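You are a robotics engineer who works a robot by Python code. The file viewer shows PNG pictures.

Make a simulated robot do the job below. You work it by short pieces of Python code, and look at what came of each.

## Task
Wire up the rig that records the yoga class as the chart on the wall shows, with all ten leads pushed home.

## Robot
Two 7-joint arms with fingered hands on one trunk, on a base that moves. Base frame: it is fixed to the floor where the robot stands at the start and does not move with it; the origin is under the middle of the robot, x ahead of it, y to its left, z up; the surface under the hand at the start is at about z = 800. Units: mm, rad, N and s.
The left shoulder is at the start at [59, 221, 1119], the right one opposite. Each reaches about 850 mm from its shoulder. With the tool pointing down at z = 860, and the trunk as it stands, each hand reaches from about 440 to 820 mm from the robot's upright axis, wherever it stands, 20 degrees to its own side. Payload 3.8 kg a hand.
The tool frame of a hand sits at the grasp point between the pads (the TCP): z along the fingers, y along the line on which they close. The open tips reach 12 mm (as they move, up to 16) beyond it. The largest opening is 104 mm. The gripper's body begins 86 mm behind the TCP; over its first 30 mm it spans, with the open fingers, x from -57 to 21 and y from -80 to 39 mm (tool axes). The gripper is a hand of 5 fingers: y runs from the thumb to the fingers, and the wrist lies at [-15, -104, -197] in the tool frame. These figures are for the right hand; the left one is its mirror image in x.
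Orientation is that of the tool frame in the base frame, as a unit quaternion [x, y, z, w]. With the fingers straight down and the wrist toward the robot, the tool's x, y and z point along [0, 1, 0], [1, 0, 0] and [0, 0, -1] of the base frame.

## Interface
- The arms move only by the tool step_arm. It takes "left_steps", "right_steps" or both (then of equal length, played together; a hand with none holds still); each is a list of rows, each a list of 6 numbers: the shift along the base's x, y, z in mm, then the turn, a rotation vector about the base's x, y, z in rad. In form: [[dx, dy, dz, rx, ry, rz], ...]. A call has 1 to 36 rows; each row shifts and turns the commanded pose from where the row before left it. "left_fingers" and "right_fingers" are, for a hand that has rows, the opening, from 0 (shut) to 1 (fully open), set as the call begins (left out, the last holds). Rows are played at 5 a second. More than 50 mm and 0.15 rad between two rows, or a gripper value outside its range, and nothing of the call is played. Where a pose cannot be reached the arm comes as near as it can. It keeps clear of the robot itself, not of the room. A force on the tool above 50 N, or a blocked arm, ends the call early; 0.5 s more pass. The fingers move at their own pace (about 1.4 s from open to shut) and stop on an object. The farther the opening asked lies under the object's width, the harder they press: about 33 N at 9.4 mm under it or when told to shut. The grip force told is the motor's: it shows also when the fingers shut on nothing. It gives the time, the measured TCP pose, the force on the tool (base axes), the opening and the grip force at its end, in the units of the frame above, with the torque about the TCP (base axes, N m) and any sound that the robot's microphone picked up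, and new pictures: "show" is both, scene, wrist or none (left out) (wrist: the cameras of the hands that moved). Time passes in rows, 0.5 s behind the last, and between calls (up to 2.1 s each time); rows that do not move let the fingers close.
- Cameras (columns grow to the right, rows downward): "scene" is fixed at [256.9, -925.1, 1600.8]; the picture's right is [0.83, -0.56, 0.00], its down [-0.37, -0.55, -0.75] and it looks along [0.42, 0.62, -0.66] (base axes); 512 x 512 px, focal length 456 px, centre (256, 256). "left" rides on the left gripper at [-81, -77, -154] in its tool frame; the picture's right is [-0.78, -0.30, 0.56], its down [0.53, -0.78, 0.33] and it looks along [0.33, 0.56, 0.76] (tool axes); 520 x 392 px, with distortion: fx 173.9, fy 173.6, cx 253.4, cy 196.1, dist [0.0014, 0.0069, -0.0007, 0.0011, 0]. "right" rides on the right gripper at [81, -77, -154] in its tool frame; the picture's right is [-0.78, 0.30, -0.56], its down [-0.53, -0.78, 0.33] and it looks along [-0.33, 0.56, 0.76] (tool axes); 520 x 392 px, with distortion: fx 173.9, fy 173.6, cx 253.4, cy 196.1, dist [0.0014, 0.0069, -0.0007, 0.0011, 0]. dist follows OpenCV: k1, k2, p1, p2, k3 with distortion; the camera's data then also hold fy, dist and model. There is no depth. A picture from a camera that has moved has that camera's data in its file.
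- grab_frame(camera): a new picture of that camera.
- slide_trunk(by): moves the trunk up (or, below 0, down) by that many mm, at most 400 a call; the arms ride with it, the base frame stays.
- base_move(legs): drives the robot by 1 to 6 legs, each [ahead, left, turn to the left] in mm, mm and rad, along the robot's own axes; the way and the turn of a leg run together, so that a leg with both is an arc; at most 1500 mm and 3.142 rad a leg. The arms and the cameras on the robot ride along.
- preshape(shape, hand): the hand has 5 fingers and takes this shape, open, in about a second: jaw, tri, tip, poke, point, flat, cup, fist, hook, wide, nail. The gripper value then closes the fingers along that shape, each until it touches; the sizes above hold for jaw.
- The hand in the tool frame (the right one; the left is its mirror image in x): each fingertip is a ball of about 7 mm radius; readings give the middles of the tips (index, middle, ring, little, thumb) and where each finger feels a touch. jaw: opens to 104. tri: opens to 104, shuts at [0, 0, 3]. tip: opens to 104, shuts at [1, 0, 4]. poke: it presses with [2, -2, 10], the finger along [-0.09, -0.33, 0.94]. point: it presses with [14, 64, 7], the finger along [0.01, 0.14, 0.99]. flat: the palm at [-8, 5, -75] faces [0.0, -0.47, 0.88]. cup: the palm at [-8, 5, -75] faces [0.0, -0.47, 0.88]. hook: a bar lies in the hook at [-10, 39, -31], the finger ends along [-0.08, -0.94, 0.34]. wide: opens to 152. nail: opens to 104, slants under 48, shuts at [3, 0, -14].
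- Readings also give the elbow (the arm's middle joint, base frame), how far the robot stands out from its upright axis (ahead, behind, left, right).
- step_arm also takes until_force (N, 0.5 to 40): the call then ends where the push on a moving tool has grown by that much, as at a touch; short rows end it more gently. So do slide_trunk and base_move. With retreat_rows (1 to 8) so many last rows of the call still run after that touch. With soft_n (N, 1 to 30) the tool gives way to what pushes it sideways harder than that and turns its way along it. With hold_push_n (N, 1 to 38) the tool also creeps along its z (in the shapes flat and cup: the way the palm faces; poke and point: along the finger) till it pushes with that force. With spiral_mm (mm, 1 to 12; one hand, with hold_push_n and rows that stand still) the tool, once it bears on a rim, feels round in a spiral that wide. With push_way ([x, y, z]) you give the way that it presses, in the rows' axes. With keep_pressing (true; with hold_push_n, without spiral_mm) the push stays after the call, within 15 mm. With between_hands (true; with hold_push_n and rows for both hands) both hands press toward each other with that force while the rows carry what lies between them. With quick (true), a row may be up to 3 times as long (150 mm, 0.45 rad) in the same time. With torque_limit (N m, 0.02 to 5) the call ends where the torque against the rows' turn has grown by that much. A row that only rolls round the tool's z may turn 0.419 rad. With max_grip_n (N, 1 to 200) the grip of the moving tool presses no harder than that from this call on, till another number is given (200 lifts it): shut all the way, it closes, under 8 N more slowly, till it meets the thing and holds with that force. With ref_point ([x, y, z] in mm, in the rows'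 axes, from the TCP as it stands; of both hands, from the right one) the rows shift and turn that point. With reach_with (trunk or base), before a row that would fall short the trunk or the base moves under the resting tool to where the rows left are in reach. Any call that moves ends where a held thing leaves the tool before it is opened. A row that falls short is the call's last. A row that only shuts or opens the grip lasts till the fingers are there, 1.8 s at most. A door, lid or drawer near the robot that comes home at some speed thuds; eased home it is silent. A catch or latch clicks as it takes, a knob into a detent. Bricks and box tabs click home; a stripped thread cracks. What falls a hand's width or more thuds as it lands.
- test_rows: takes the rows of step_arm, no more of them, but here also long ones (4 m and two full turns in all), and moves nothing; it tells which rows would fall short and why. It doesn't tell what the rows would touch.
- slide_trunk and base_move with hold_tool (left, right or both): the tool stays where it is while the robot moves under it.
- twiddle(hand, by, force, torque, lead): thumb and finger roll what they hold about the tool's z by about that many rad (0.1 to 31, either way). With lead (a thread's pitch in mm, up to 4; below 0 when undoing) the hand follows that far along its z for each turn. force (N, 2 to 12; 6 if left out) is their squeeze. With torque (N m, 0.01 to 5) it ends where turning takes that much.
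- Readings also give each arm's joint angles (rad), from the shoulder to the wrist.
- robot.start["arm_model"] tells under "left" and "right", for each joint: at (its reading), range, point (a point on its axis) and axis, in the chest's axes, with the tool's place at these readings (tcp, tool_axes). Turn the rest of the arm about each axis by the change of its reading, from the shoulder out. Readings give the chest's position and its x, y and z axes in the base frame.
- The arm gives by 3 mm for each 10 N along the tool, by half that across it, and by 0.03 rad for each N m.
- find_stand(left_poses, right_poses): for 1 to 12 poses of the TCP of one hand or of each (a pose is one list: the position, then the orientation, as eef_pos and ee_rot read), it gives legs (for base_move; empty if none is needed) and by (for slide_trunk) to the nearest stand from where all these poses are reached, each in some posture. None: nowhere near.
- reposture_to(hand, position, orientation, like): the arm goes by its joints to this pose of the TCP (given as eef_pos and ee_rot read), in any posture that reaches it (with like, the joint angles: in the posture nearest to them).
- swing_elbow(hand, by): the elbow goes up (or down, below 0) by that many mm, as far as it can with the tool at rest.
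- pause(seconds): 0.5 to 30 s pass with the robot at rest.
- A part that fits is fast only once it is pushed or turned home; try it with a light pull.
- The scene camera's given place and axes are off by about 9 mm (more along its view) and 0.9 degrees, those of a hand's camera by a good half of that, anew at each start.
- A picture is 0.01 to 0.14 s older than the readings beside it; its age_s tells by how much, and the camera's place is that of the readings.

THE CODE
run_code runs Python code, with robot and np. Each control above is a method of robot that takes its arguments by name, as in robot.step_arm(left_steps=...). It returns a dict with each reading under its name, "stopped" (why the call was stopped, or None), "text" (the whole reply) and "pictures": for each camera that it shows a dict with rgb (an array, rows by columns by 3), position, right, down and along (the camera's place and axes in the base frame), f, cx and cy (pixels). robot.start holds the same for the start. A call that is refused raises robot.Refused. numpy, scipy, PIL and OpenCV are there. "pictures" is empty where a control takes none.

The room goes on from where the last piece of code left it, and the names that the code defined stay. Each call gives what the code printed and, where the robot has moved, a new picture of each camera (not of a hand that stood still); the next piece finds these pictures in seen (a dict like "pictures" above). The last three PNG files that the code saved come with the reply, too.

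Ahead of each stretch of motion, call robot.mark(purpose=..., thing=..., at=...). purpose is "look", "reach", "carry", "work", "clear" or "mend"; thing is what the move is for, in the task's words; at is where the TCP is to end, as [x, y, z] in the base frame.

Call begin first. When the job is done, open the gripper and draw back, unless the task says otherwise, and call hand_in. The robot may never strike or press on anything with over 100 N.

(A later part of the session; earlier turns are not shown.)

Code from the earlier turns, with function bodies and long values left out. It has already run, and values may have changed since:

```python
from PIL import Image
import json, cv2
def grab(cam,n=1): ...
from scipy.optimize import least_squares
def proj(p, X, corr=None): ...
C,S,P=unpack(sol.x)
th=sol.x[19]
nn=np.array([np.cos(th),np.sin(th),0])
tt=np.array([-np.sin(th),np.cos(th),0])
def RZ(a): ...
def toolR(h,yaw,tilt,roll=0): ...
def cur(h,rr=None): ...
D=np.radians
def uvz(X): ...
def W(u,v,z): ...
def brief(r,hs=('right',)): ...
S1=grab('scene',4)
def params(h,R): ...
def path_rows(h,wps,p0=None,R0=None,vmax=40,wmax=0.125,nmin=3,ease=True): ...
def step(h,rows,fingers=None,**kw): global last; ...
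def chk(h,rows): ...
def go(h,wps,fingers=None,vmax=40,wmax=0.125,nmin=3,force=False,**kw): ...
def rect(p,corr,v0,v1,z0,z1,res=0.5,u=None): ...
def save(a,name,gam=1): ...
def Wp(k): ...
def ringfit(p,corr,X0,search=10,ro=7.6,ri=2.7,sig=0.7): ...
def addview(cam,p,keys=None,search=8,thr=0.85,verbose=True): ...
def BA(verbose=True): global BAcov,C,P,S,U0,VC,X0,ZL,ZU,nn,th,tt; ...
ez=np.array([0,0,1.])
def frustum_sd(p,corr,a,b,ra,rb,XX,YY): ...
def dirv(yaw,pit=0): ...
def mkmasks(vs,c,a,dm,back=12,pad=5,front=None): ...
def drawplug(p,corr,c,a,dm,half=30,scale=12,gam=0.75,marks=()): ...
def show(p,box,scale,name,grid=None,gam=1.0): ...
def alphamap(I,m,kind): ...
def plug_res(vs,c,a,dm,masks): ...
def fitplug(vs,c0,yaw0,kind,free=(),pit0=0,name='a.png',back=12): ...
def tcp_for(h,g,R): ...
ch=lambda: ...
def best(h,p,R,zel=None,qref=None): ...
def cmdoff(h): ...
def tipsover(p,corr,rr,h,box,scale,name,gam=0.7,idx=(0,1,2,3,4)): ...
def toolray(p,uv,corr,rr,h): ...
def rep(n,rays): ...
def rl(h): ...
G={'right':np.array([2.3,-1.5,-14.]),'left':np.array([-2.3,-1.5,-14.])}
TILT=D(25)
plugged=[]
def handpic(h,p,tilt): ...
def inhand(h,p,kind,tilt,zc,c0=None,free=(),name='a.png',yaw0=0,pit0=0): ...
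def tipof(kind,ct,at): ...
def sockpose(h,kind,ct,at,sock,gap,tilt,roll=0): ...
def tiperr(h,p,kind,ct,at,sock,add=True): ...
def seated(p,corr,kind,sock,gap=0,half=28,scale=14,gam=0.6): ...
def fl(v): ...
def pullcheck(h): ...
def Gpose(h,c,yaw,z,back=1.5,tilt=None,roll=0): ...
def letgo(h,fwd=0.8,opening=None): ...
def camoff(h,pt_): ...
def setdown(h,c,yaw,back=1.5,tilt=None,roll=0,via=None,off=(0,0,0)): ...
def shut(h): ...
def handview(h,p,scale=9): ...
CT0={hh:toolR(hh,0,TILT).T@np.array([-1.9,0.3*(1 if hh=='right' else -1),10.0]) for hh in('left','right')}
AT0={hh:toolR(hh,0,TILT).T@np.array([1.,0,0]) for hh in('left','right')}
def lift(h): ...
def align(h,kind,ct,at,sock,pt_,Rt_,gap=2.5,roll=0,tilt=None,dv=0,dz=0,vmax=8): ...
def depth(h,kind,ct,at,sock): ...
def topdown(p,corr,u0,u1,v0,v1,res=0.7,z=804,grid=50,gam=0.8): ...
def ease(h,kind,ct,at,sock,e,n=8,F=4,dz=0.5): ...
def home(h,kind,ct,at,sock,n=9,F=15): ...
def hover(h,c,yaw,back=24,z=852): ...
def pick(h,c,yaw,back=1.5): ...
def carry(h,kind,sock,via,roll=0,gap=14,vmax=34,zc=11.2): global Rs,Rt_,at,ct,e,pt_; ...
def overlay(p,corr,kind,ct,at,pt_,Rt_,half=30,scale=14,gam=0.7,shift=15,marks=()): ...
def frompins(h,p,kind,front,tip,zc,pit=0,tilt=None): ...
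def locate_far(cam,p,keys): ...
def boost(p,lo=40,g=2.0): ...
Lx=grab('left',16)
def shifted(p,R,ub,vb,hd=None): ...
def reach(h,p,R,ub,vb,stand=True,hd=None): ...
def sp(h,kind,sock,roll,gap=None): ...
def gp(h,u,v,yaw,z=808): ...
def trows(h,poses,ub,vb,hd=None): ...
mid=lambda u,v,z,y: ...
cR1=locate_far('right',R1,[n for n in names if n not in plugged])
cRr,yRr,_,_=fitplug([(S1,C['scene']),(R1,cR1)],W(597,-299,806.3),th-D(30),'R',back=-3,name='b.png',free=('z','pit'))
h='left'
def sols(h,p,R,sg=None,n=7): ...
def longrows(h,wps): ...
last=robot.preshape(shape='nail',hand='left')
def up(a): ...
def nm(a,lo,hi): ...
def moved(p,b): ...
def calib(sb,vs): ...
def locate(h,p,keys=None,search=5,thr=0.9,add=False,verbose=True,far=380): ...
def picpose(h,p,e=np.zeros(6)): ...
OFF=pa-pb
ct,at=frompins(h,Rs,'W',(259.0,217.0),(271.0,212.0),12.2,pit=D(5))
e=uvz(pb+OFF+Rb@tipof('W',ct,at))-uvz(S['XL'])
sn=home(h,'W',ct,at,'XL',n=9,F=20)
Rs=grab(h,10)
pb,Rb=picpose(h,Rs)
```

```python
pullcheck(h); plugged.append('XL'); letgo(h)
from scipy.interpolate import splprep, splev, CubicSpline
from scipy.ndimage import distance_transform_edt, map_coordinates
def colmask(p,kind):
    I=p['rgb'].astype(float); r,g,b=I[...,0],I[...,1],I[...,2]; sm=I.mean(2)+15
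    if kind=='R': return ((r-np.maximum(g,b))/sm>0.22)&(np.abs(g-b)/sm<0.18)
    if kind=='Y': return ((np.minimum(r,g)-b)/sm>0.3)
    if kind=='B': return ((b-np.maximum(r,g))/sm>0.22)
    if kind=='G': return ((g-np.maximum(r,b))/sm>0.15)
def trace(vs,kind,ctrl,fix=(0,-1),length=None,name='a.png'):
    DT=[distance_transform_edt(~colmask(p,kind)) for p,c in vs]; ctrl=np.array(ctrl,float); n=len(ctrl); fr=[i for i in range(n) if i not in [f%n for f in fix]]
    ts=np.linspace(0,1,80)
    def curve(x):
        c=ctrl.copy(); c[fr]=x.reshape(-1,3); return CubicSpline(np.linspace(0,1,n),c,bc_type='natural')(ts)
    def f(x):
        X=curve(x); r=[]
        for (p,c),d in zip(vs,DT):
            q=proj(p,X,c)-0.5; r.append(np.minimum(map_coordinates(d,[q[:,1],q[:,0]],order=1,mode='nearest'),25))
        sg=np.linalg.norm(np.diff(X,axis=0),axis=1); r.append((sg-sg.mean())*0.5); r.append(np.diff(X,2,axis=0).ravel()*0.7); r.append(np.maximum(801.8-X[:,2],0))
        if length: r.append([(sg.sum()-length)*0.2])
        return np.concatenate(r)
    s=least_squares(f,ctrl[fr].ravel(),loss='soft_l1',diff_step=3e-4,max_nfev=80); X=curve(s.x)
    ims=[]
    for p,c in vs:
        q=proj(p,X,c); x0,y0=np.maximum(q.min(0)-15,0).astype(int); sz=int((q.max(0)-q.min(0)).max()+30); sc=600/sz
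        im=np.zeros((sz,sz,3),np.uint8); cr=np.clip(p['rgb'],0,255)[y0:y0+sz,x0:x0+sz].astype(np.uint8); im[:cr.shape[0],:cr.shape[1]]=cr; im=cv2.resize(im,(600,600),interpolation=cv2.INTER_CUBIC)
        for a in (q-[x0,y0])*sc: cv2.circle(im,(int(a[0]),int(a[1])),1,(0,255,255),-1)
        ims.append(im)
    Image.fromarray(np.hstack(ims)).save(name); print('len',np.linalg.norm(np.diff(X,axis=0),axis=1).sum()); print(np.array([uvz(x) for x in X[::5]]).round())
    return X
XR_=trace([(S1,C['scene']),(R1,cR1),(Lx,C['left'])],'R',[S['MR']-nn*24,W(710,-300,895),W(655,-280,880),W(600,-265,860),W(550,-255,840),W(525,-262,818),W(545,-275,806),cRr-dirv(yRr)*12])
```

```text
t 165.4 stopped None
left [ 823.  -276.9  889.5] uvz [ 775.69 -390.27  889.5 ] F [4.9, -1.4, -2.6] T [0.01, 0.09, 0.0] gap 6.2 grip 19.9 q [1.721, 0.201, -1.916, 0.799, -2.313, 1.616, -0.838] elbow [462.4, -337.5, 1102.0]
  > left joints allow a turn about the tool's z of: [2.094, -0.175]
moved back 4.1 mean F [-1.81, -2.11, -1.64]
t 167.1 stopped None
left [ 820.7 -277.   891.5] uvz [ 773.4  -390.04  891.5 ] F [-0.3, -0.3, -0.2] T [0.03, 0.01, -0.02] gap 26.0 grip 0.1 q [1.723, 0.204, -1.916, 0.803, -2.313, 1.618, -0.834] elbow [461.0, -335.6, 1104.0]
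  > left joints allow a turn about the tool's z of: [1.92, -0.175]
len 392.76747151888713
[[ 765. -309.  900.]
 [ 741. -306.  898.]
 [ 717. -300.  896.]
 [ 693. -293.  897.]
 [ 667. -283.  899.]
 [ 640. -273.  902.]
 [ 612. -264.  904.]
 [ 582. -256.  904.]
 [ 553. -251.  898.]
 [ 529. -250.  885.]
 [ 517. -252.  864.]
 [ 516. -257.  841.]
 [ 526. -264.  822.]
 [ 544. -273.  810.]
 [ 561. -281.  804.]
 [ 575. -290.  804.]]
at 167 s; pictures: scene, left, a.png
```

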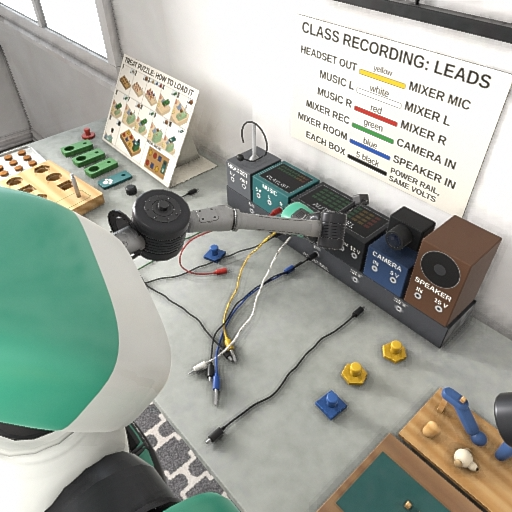

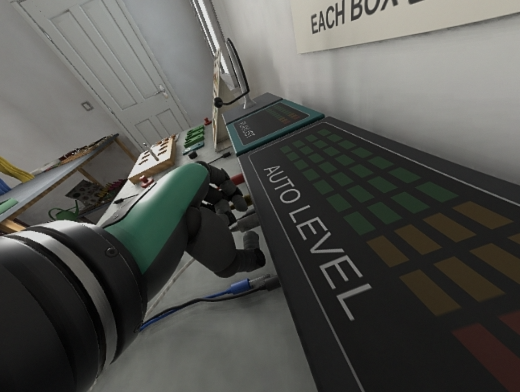

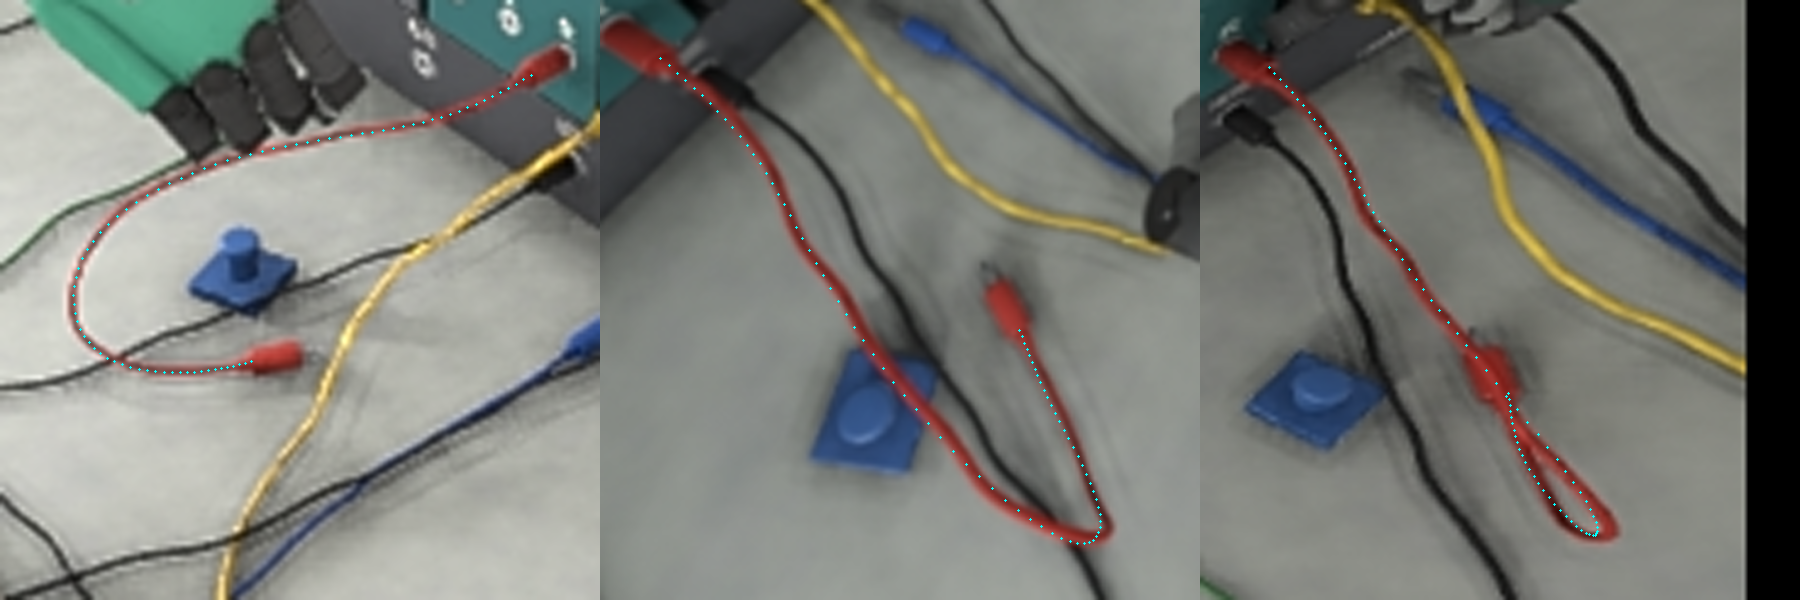

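```python
THING='red lead'
p0,R0=cur(h)
lf=lambda y:np.array([-np.sin(y),np.cos(y),0])
pH,RH=hover(h,cRr,yRr,18,838)
wps=[(p0-nn*16+ez*16,R0),(p0-nn*60+ez*55,R0),(W(610,-372,935),toolR(h,th-D(18),TILT,D(4))),(pH-lf(yRr)*52+ez*30,RH),(pH-lf(yRr)*30+ez*4,RH),(pH,RH)]
robot.mark(purpose='reach',thing=THING,at=fl(Gpose(h,cRr,yRr,807)[0]))
go(h,wps,vmax=30); rl(h)
Ls=grab(h,12); corr,pt_,Rt_=locate(h,Ls)
c1,y1,_,_=fitplug([(Ls,C[h])],cRr,yRr,'R',back=-3)
Sx=grab('scene',8)
Image.fromarray(np.hstack([seated(Sx,C['scene'],'W','XL',half=25,scale=14),seated(Sx,C['scene'],'R','MR',half=25,scale=14)])).save('b.png')
```

```text
14 every row is in reach
t 170.3 stopped None
left [ 618.9 -208.9  823.8] uvz [ 583.23 -294.14  823.8 ] F [0.2, 0.6, 0.0] T [-0.02, -0.03, 0.02] gap 25.5 grip 0.0 q [1.756, 1.311, -1.986, 2.065, -2.588, 1.216, -0.77] elbow [236.2, -121.7, 1108.6]
  > left joints allow a turn about the tool's z of: [0.349, -4.712]
['fingertips: [[-1.8, 20.3, -14.8], [8.7, -4.8, -46.9], [24.9, -6.4, -55.1], [36.5, -7.7, -61.6], [-1.6, -20.7, -15.7]]']
locate ['H5', 'M5', 'ML', 'P1'] true - reading (uvz) [ 1.7  -1.46 -1.  ] res 0.1
plug R uvz [ 598.63 -297.3   806.32] yaw rel -27.6 pit 0.0 {'L': 24.0, 'D': 12.6, 'pl': 14.0, 'pd': 3.2} rms 0.23
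at 170 s; pictures: scene, left, a.png, b.png
```

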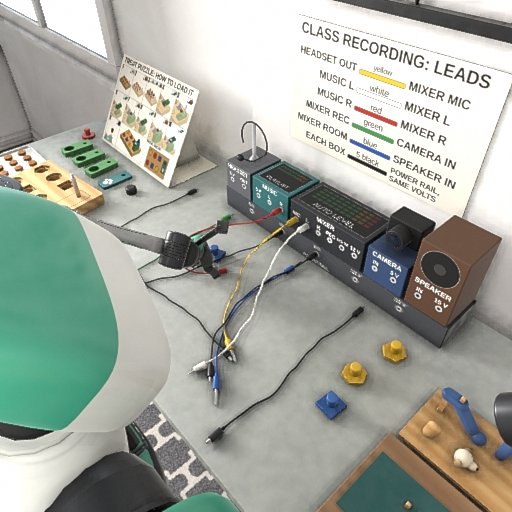

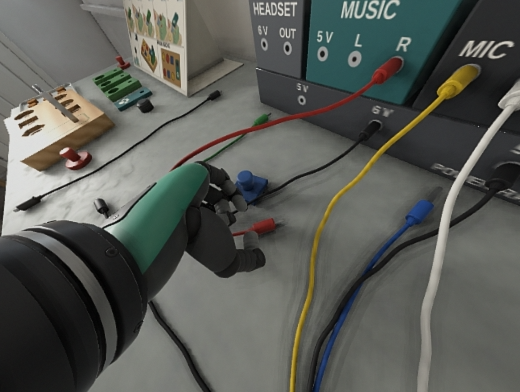

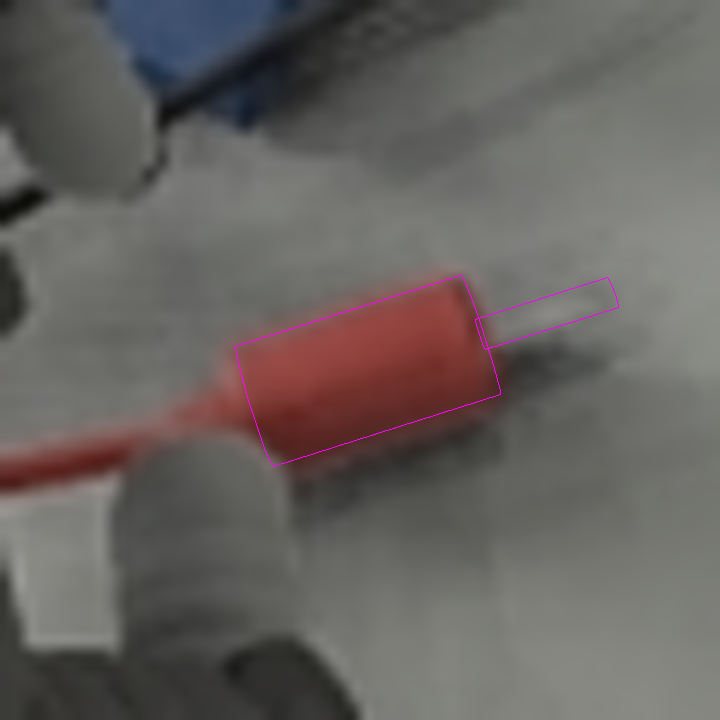

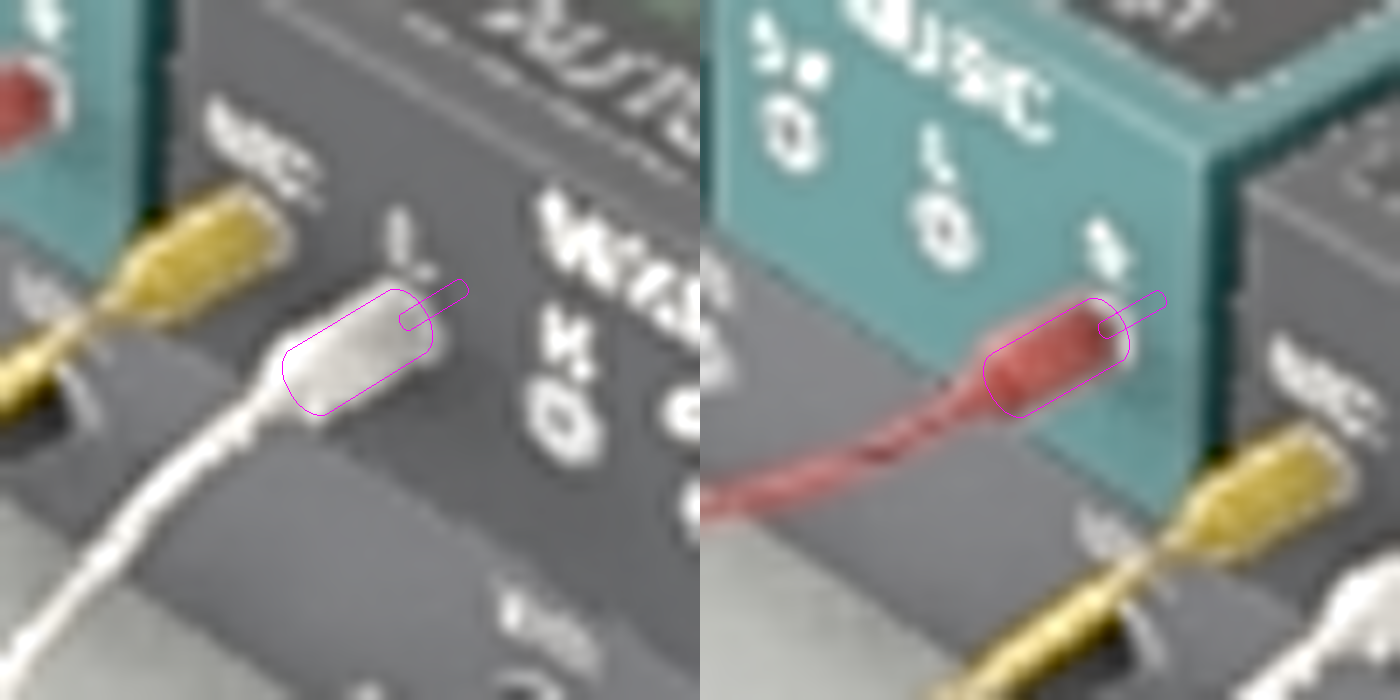

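```python
Rl_=toolR('left',0,TILT); CT0['left']=Rl_.T@np.array([-1.0,-0.6,12.2]); ZC={'left':12.2,'right':11.2}
def carry(h,kind,sock,via,roll=0,gap=12,vmax=34,tilt=None,nfr=12,**kw):
    global ct,at,pt_,Rt_,e,Rs,corr,OFF
    pT,RT=sockpose(h,kind,CT0[h],AT0[h],sock,gap,TILT if tilt is None else tilt,roll); pT=pT-OFF
    robot.mark(purpose='carry',thing=THING,at=fl(pT))
    gp_=lift(h)
    if not 5<gp_<14: print('LOST'); return False
    p0,R0_=cur(h)
    wps=[(p,R0_ if y is None else toolR(h,th+D(y),TILT,roll*f)) for p,y,f in via]+[(pT,RT)]
    if go(h,wps,vmax=vmax,fingers=0.0,max_grip_n=10,**kw) is None: return False
    rl(h); measure(h,kind,sock,nfr); return True
def measure(h,kind,sock,nfr=12,pit=0):
    global ct,at,pt_,Rt_,e,Rs,corr,OFF
    Rs=grab(h,nfr); corr,pt_,Rt_=locate(h,Rs); pb,Rb=picpose(h,Rs)
    if np.linalg.norm(pt_-pb)>1e-6: OFF=pt_-pb; print('OFF',uvz(OFF))
    else: pt_=pb+OFF; print('no rings, old OFF')
    ct,at=inhand(h,Rs,kind,TILT,ZC[h],name=None,pit0=pit)
    e=err(h,kind,sock); ov(h,kind,sock)
def err(h,kind,sock):
    e=uvz(pt_+Rt_@tipof(kind,ct,at))-uvz(S[sock]); a=Rt_@at
    print('tip - socket (u,v,z)',e,'axis yaw,pitch',np.degrees([np.arcsin(a@tt),np.arcsin(a[2])])); return e
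def ov(h,kind,sock,lo=15,g=1.9,name='a.png',half=30):
    pb,Rb=picpose(h,Rs)
    Image.fromarray(overlay(boost(Rs,lo,g) if h=='left' else Rs,C[h],kind,ct,at,pb,Rb,half=half,scale=int(540/half),gam=0.8 if h=='left' else 0.65,marks=[pb+Rb@Rt_.T@(S[sock]-pt_)])).save(name)
ok=pick(h,c1,y1)
print(ok)
if ok:
    Lp=grab(h,8); inhand(h,Lp,'R',TILT,806.3-cur(h)[0][2],name='b.png')
    ok=carry(h,'R','XR',[(W(600,-310,880),None,0),(W(640,-385,950),-20,0.4),(W(700,-432,925),-3,0.9),(W(728,-431,898),0,1)],roll=D(18),gap=13)
```

```text
4 every row is in reach
t 171.4 stopped None
left [ 638.8 -209.1  800.8] uvz [ 602.9  -297.15  800.8 ] F [-1.2, -0.4, 4.5] T [0.18, -0.05, 0.02] gap 26.5 grip 0.0 q [1.775, 1.243, -2.063, 1.97, -2.608, 1.11, -0.752] elbow [255.1, -128.6, 1105.9]
  > left joints allow a turn about the tool's z of: [0.349, -6.283]
t 172.8 stopped None
left [ 639.  -209.3  801. ] uvz [ 603.07 -297.38  801.  ] F [-1.3, 0.5, 2.9] T [0.14, -0.02, 0.04] gap 25.6 grip 0.2 q [1.775, 1.243, -2.061, 1.972, -2.606, 1.114, -0.754] elbow [254.7, -129.4, 1107.6]
  > left joints allow a turn about the tool's z of: [0.349, -6.283]
['mean force: [-0.71, 0.15, 4.07]', 'fingertips: [[-2.5, 19.7, -12.7], [8.7, -4.8, -46.9], [24.9, -6.4, -55.1], [36.5, -7.7, -61.6], [-1.6, -20.7, -15.7]]', 'touch: [[2.3, 35.8, -11.3], -, -, -, -]']
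G [ 598.92 -296.99  814.64]
NOT DOWN 814.6430158676158
False
at 173 s; pictures: scene, left, a.png
```

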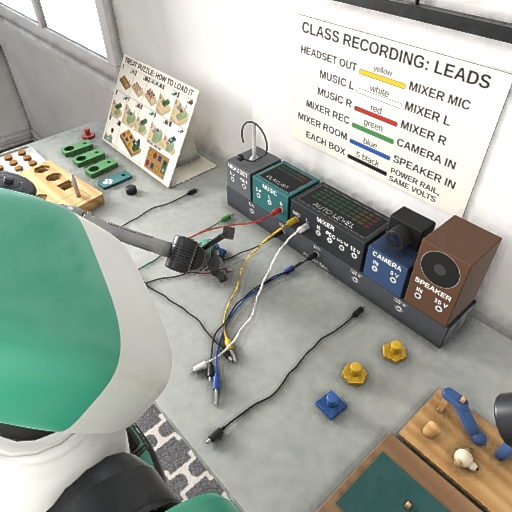

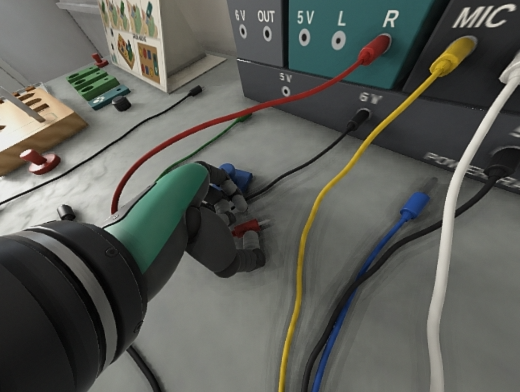

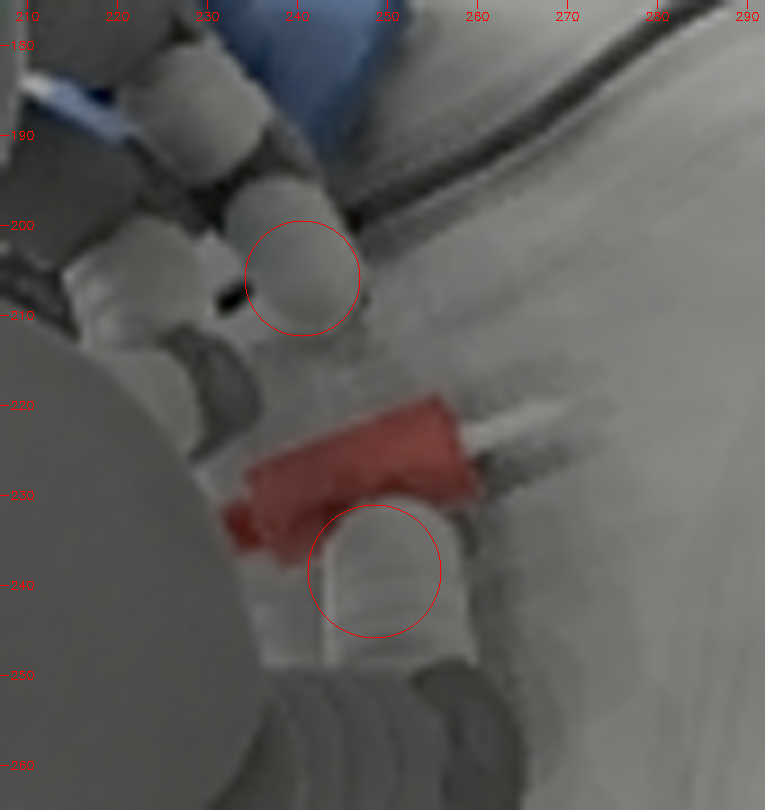

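```python
p0,R0=cur(h); l_=lf(y1)
robot.mark(purpose='mend',thing=THING,at=fl(p0-l_*13-ez*7))
step(h,[fl(ez*1.5-l_*2)+[0,0,0],fl(-l_*4.5)+[0,0,0],fl(-l_*4-ez*1)+[0,0,0],fl(-l_*2.5-ez*3)+[0,0,0]]+[[0]*6]*1); rl(h)
step(h,[[0]*6]*6,hold_push_n=3,push_way=[0,0,-1]); rl(h); p0,R0=cur(h); print('G',uvz(p0+R0@G[h]))
Lp=grab(h,10); Image.fromarray(handview(h,Lp)).save('a.png')
c2,y2,_,_=fitplug([(Lp,C[h])],c1-l_*6,y1,'R',back=-3,name='b.png')
```

```text
t 174.1 stopped None
left [ 635.3 -222.1  797.4] uvz [ 597.6  -309.53  797.4 ] F [0.3, -0.2, 0.4] T [0.0, 0.0, 0.03] gap 25.9 grip 0.0 q [1.763, 1.236, -2.059, 2.002, -2.618, 1.14, -0.724] elbow [257.8, -129.4, 1105.0]
  > left joints allow a turn about the tool's z of: [0.349, -6.283]
['fingertips: [[-2.1, 20.4, -13.8], [8.7, -4.8, -46.9], [24.9, -6.4, -55.1], [36.5, -7.7, -61.6], [-1.6, -20.7, -15.7]]']
t 175.9 stopped None
left [ 634.5 -221.2  794.3] uvz [ 596.94 -308.52  794.3 ] F [-1.2, -0.5, 2.6] T [-0.04, 0.04, 0.0] gap 25.9 grip 0.0 q [1.756, 1.23, -2.061, 1.995, -2.623, 1.133, -0.719] elbow [258.1, -128.6, 1103.1]
  > left joints allow a turn about the tool's z of: [0.349, -6.283]
['mean force: [-0.31, 0.05, 1.69]', 'fingertips: [[-2.1, 20.4, -13.8], [8.7, -4.8, -46.9], [24.9, -6.4, -55.1], [36.5, -7.7, -61.6], [-1.6, -20.7, -15.7]]', 'touch: [-, [6.4, 4.7, -24.2], -, -, [2.3, -23.1, -8.3]]']
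G [ 592.85 -308.01  807.96]
plug R uvz [ 597.19 -302.3   806.32] yaw rel -27.7 pit 0.0 {'L': 24.0, 'D': 12.6, 'pl': 14.0, 'pd': 3.2} rms 0.26
at 176 s; pictures: scene, left, a.png, b.png
```

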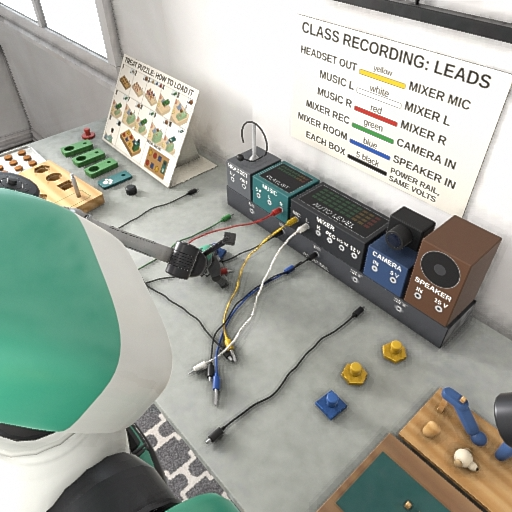

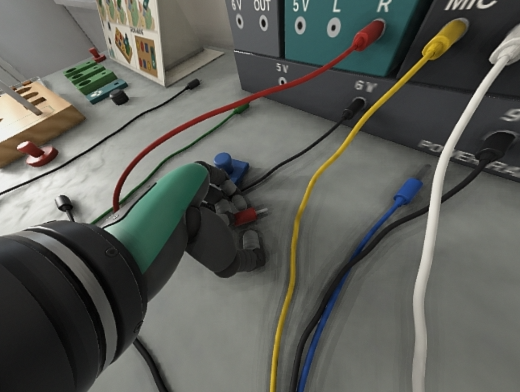

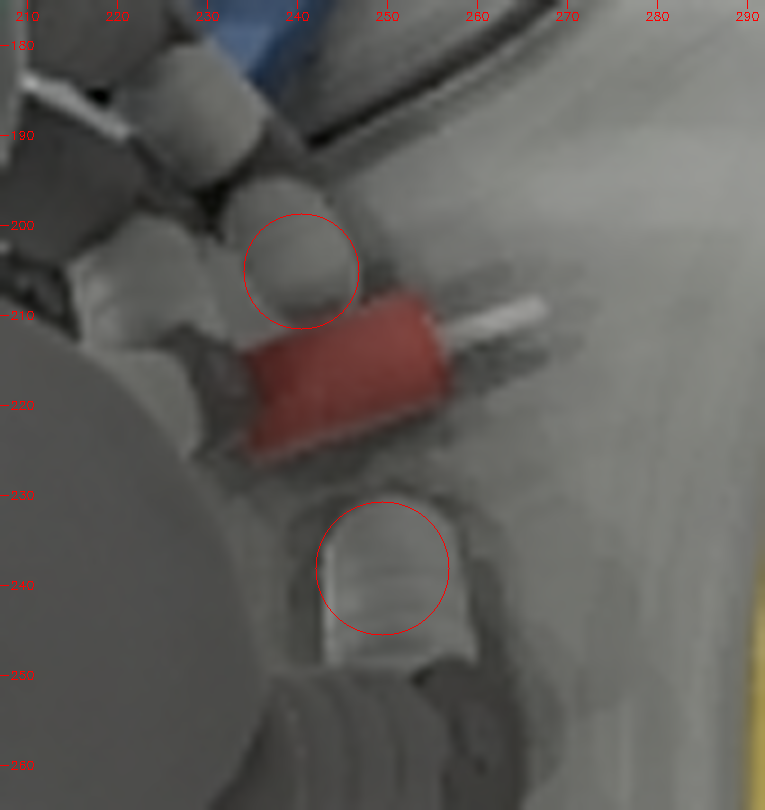

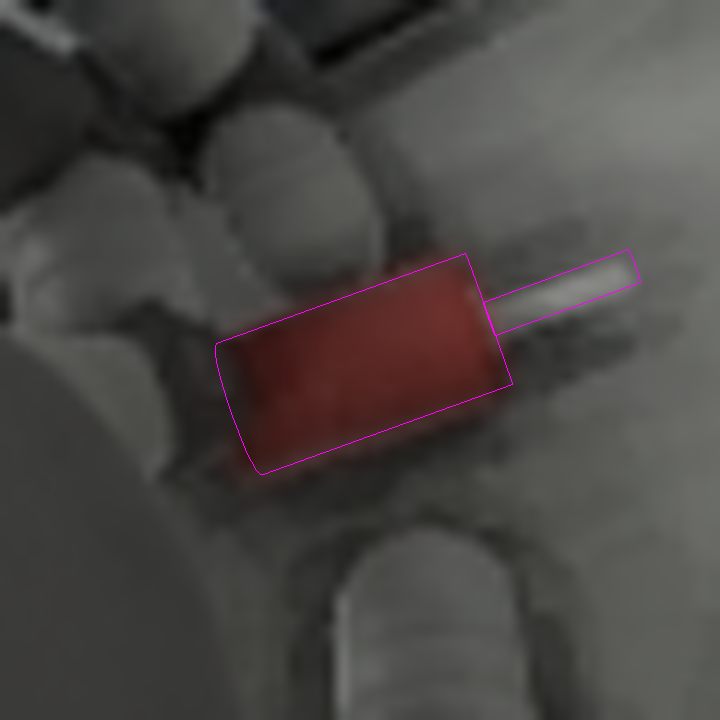

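```python
robot.mark(purpose='reach',thing=THING,at=fl(cur(h)[0]))
shut(h); Lp=grab(h,8); inhand(h,Lp,'R',TILT,806.3-cur(h)[0][2],name='b.png')
if 5<last[h+'_finger_gap']<14:
    ok=carry(h,'R','XR',[(W(598,-318,880),None,0),(W(640,-388,950),-20,0.4),(W(700,-432,925),-3,0.9),(W(728,-431,898),0,1)],roll=D(18),gap=13)
```

```text
t 177.7 stopped None
left [ 634.7 -221.   793.9] uvz [ 597.16 -308.35  793.9 ] F [0.8, 1.0, 2.6] T [0.07, 0.0, -0.04] gap 16.5 grip 5.0 q [1.754, 1.229, -2.061, 1.993, -2.625, 1.134, -0.717] elbow [258.1, -128.6, 1103.1]
  > left joints allow a turn about the tool's z of: [0.349, -6.283]
['mean force: [-0.31, -0.07, 2.44]', 'fingertips: [[-3.0, 16.0, -14.1], [7.3, -3.4, -47.0], [24.9, -6.4, -55.1], [36.5, -7.7, -61.6], [-2.9, -11.2, -15.9]]', 'touch: [[1.8, 19.8, -9.4], -, -, -, [2.4, -14.6, -8.2]]']
G [ 593.07 -307.87  807.56]
in hand (level frame) [-2.15  4.19 12.4 ] rel G [ 1.68  5.69 -1.26] yaw 0.8 rms 0.45
at 178 s; pictures: scene, left, b.png
```

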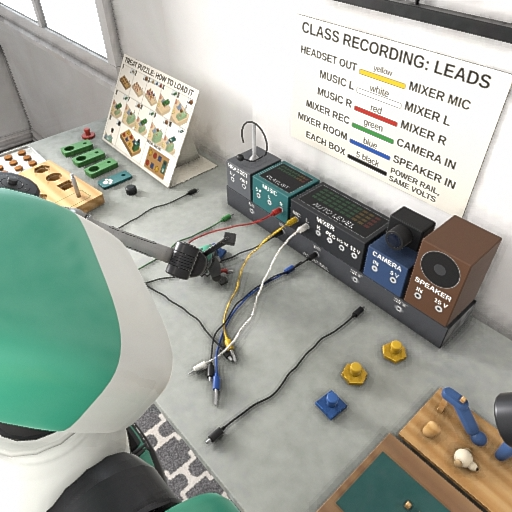

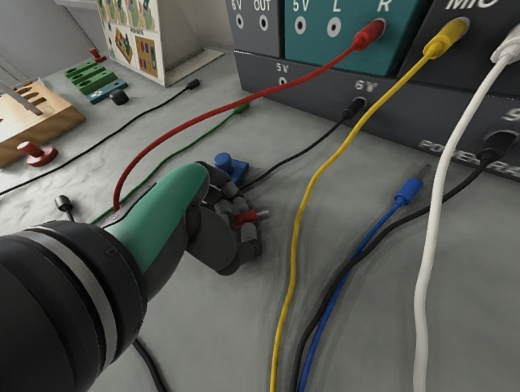

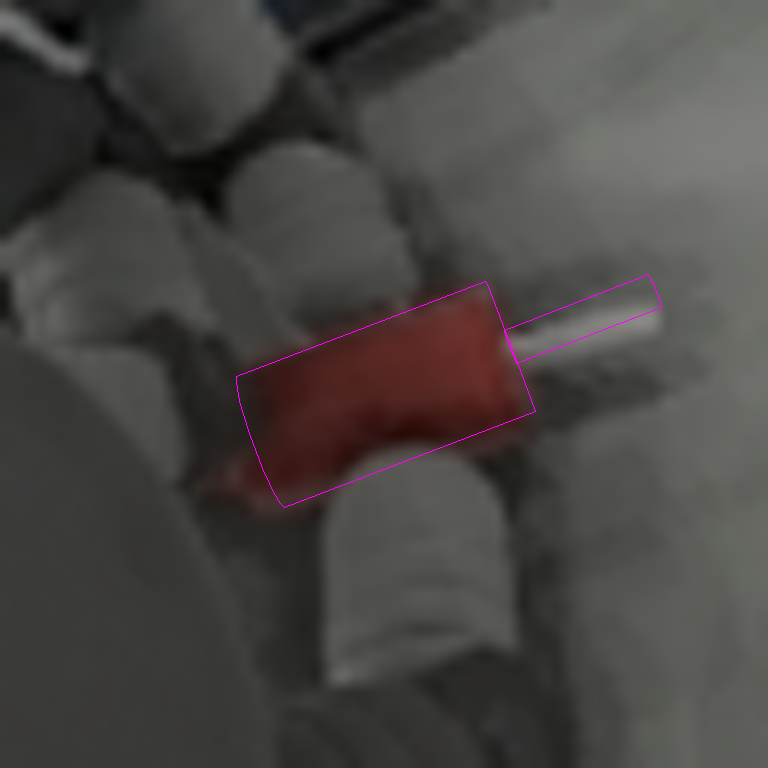

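```python
step(h,[[0]*6]*4,fingers=0.0,max_grip_n=8,hold_push_n=1.5,push_way=[0,0,-1]); rl(h)
Lp=grab(h,8); inhand(h,Lp,'R',TILT,806.3-cur(h)[0][2],name='b.png')
```

```text
t 179.0 stopped None
left [ 635.6 -221.4  793. ] uvz [ 598.   -308.88  793.  ] F [-0.9, -0.3, 1.6] T [0.04, 0.02, -0.02] gap 12.0 grip 3.5 q [1.754, 1.229, -2.061, 1.993, -2.625, 1.134, -0.716] elbow [258.1, -128.6, 1103.1]
  > left joints allow a turn about the tool's z of: [0.349, -6.283]
['mean force: [0.22, 0.13, 1.53]', 'fingertips: [[-3.8, 12.9, -13.7], [7.9, -2.9, -55.3], [25.0, -5.2, -63.0], [36.8, -6.0, -68.8], [-3.1, -10.7, -16.5]]', 'touch: [[-1.7, 11.6, -11.8], -, -, -, [-3.0, -6.0, -13.9]]']
in hand (level frame) [-2.48  2.59 13.3 ] rel G [ 1.35  4.09 -0.36] yaw -0.9 rms 0.21
at 179 s; pictures: scene, b.png
```

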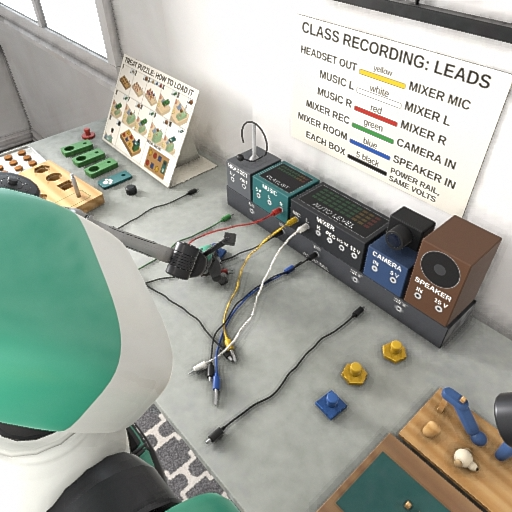

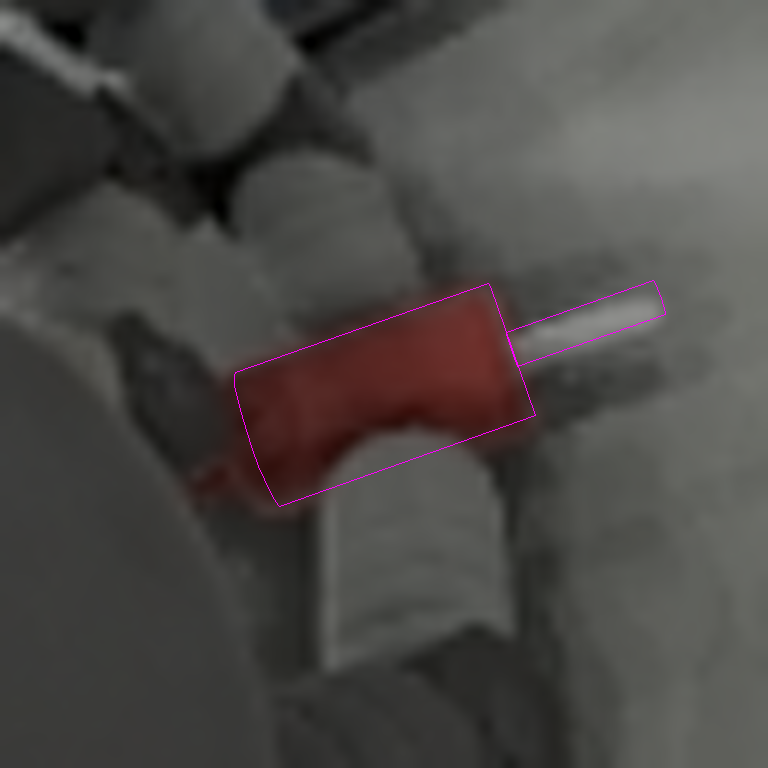

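```python
ok=carry(h,'R','XR',[(W(598,-320,880),None,0),(W(640,-388,950),-20,0.4),(W(700,-432,925),-3,0.9),(W(728,-431,898),0,1)],roll=D(18),gap=13)
```

```text
t 180.2 stopped None
left [ 633.5 -221.9  811.9] uvz [ 595.85 -309.08  811.9 ] F [0.4, 0.1, -0.5] T [0.0, 0.0, -0.01] gap 12.0 grip 4.3 q [1.784, 1.258, -2.039, 2.025, -2.588, 1.159, -0.761] elbow [253.0, -131.4, 1108.4]
  > left joints allow a turn about the tool's z of: [0.349, -6.283]
['fingertips: [[-3.0, 14.1, -14.4], [7.9, -2.9, -55.3], [25.2, -4.9, -61.9], [36.8, -6.0, -68.8], [-3.1, -10.7, -16.5]]', 'touch: [[-3.4, 8.5, -14.1], -, -, -, [-3.2, -5.2, -14.6]]']
12 every row is in reach
t 183.0 stopped None
left [ 804.1 -316.4  889.3] uvz [ 751.41 -426.7   889.3 ] F [0.4, -0.7, -1.8] T [0.02, -0.03, 0.06] gap 11.4 grip 4.7 q [1.765, 0.251, -1.934, 1.052, -2.33, 1.714, -0.646] elbow [456.0, -321.1, 1107.9]
  > left joints allow a turn about the tool's z of: [2.094, -0.698]
['fingertips: [[-2.2, 13.2, -14.0], [7.6, -2.8, -57.6], [25.0, -3.6, -65.2], [36.7, -5.0, -69.3], [-2.8, -10.2, -16.4]]', 'touch: [[-3.5, 7.5, -14.9], -, -, -, [-3.6, -5.0, -15.6]]']
locate ['XR', 'XREC', 'XROOM', 'X12'] true - reading (uvz) [ 0.34 -4.04 -1.03] res 0.14
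OFF [-0.8  -2.74 -0.84]
in hand (level frame) [-2.52  3.13 12.2 ] rel G [ 1.31  4.63 -1.46] yaw 5.8 rms 0.31
tip - socket (u,v,z) [-14.11   6.02   1.13] axis yaw,pitch [5.36 1.49]
at 183 s; pictures: scene, left, a.png
```

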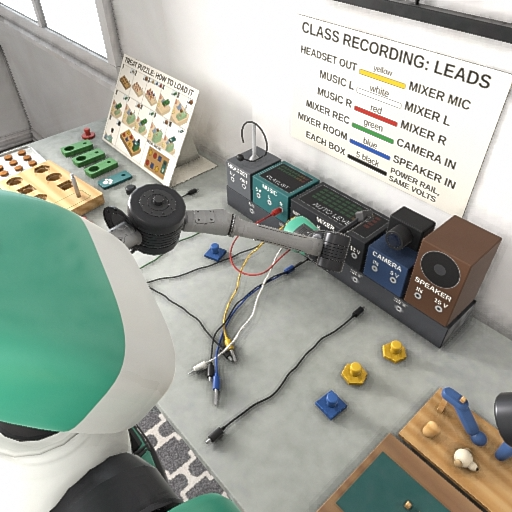

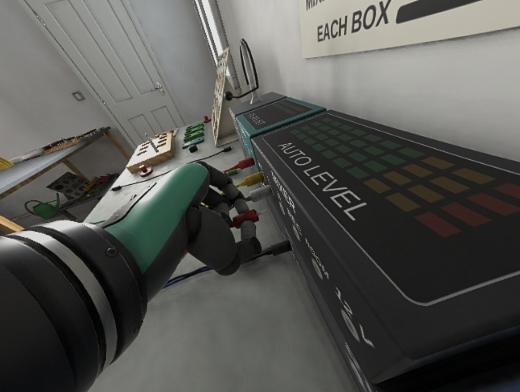

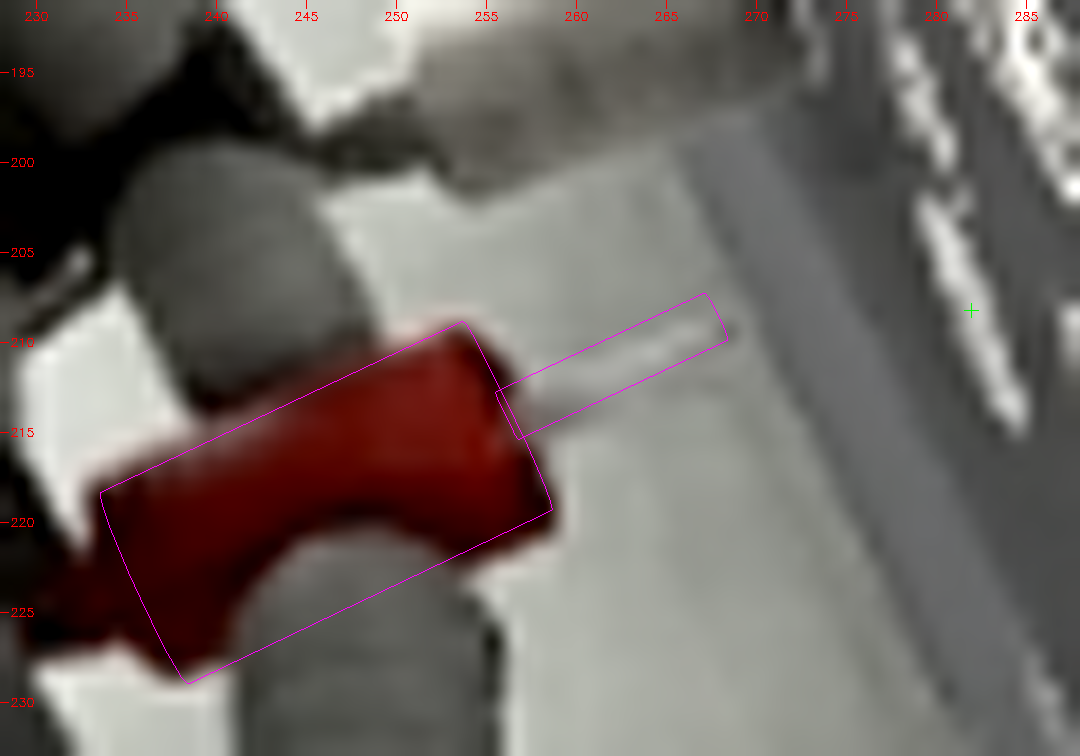

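```python
ct,at=frompins(h,Rs,'R',(256.3,214.8),(268.5,209.5),13.0,pit=D(3)); e=err(h,'R','XR')
align(h,'R',ct,at,'XR',pt_,Rt_,gap=3,roll=D(18)); rl(h)
def remeasure(h,kind,sock,nfr=16,use=True):
    global pt_,Rt_,e,Rs,corr,OFF
    Rs=grab(h,nfr); corr,p1,R1_=locate(h,Rs); pb,Rb=picpose(h,Rs)
    if use and np.linalg.norm(p1-pb)>1e-6: print('new OFF',uvz(p1-pb),'old',uvz(OFF)); OFF=(OFF+p1-pb)/2
    pt_=pb+OFF; Rt_=Rb; e=err(h,kind,sock); ov(h,kind,sock)
remeasure(h,'R','XR')
```

```text
pin length 14.3 centre [-2.7   2.3  13.01] yaw 2.1
tip - socket (u,v,z) [-14.21   2.96   2.39] axis yaw,pitch [0.92 3.13]
t 184.1 stopped None
left [ 816.  -320.6  887.4] uvz [ 762.59 -432.54  887.4 ] F [0.8, 0.6, -0.1] T [0.0, -0.02, -0.02] gap 11.6 grip 4.5 q [1.751, 0.195, -1.925, 0.932, -2.304, 1.679, -0.742] elbow [458.8, -336.2, 1104.9]
  > left joints allow a turn about the tool's z of: [2.094, -0.349]
['fingertips: [[-2.2, 13.2, -14.0], [7.5, -2.3, -56.4], [25.4, -5.5, -64.3], [36.3, -6.2, -69.1], [-2.8, -11.4, -16.0]]', 'touch: [[-3.9, 8.1, -13.8], -, -, -, [-3.6, -5.3, -15.0]]']
locate [] true - reading (uvz) [-1.51  0.3   0.41] res None
tip - socket (u,v,z) [-4.98 -1.47 -0.13] axis yaw,pitch [0.29 0.16]
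at 184 s; pictures: scene, left, a.png
```

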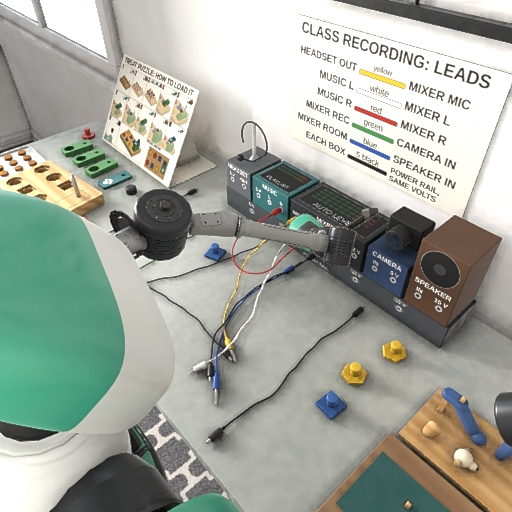

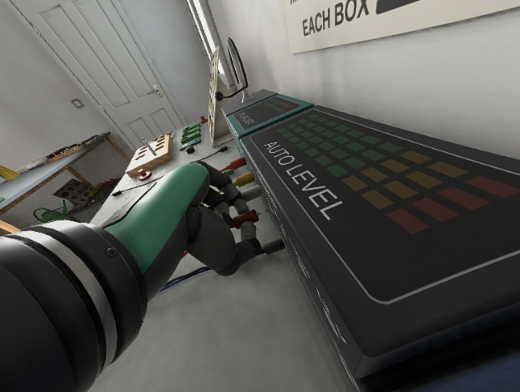

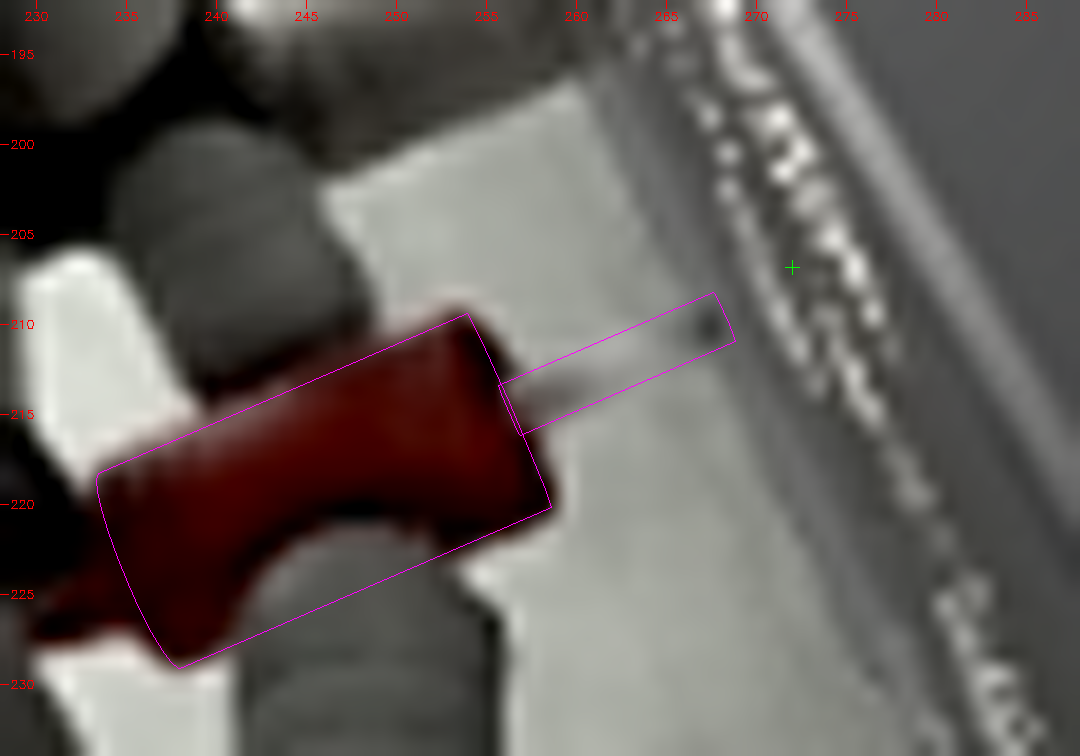

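```python
ease(h,'R',ct,at,'XR',np.array([-5,-0.4,0.0]),n=10,F=4,dz=0.0)
remeasure(h,'R','XR',10,use=False)
```

```text
t 186.8 stopped None
left [ 819.8 -317.8  888.7] uvz [ 766.75 -430.31  888.7 ] F [-3.4, -0.3, 0.1] T [-0.01, -0.06, -0.03] gap 10.7 grip 9.8 q [1.745, 0.178, -1.925, 0.888, -2.306, 1.662, -0.759] elbow [463.0, -342.5, 1101.5]
  > left joints allow a turn about the tool's z of: [2.094, -0.349]
['mean force: [-2.18, 0.05, -0.35]', 'fingertips: [[-2.2, 13.2, -14.0], [8.0, -2.1, -58.8], [24.9, -5.1, -65.0], [36.9, -4.3, -69.4], [-1.7, -9.5, -15.6]]', 'touch: [[-3.0, 8.2, -15.2], -, -, -, [-1.2, -3.4, -16.4]]']
tip by readings [1.48 3.24 1.63]
locate ['X12'] true - reading (uvz) [-0.01 -2.53 -1.93] res 0.01
tip - socket (u,v,z) [ 0.71  0.1  -0.68] axis yaw,pitch [0.31 0.19]
at 187 s; pictures: scene, left, a.png
```

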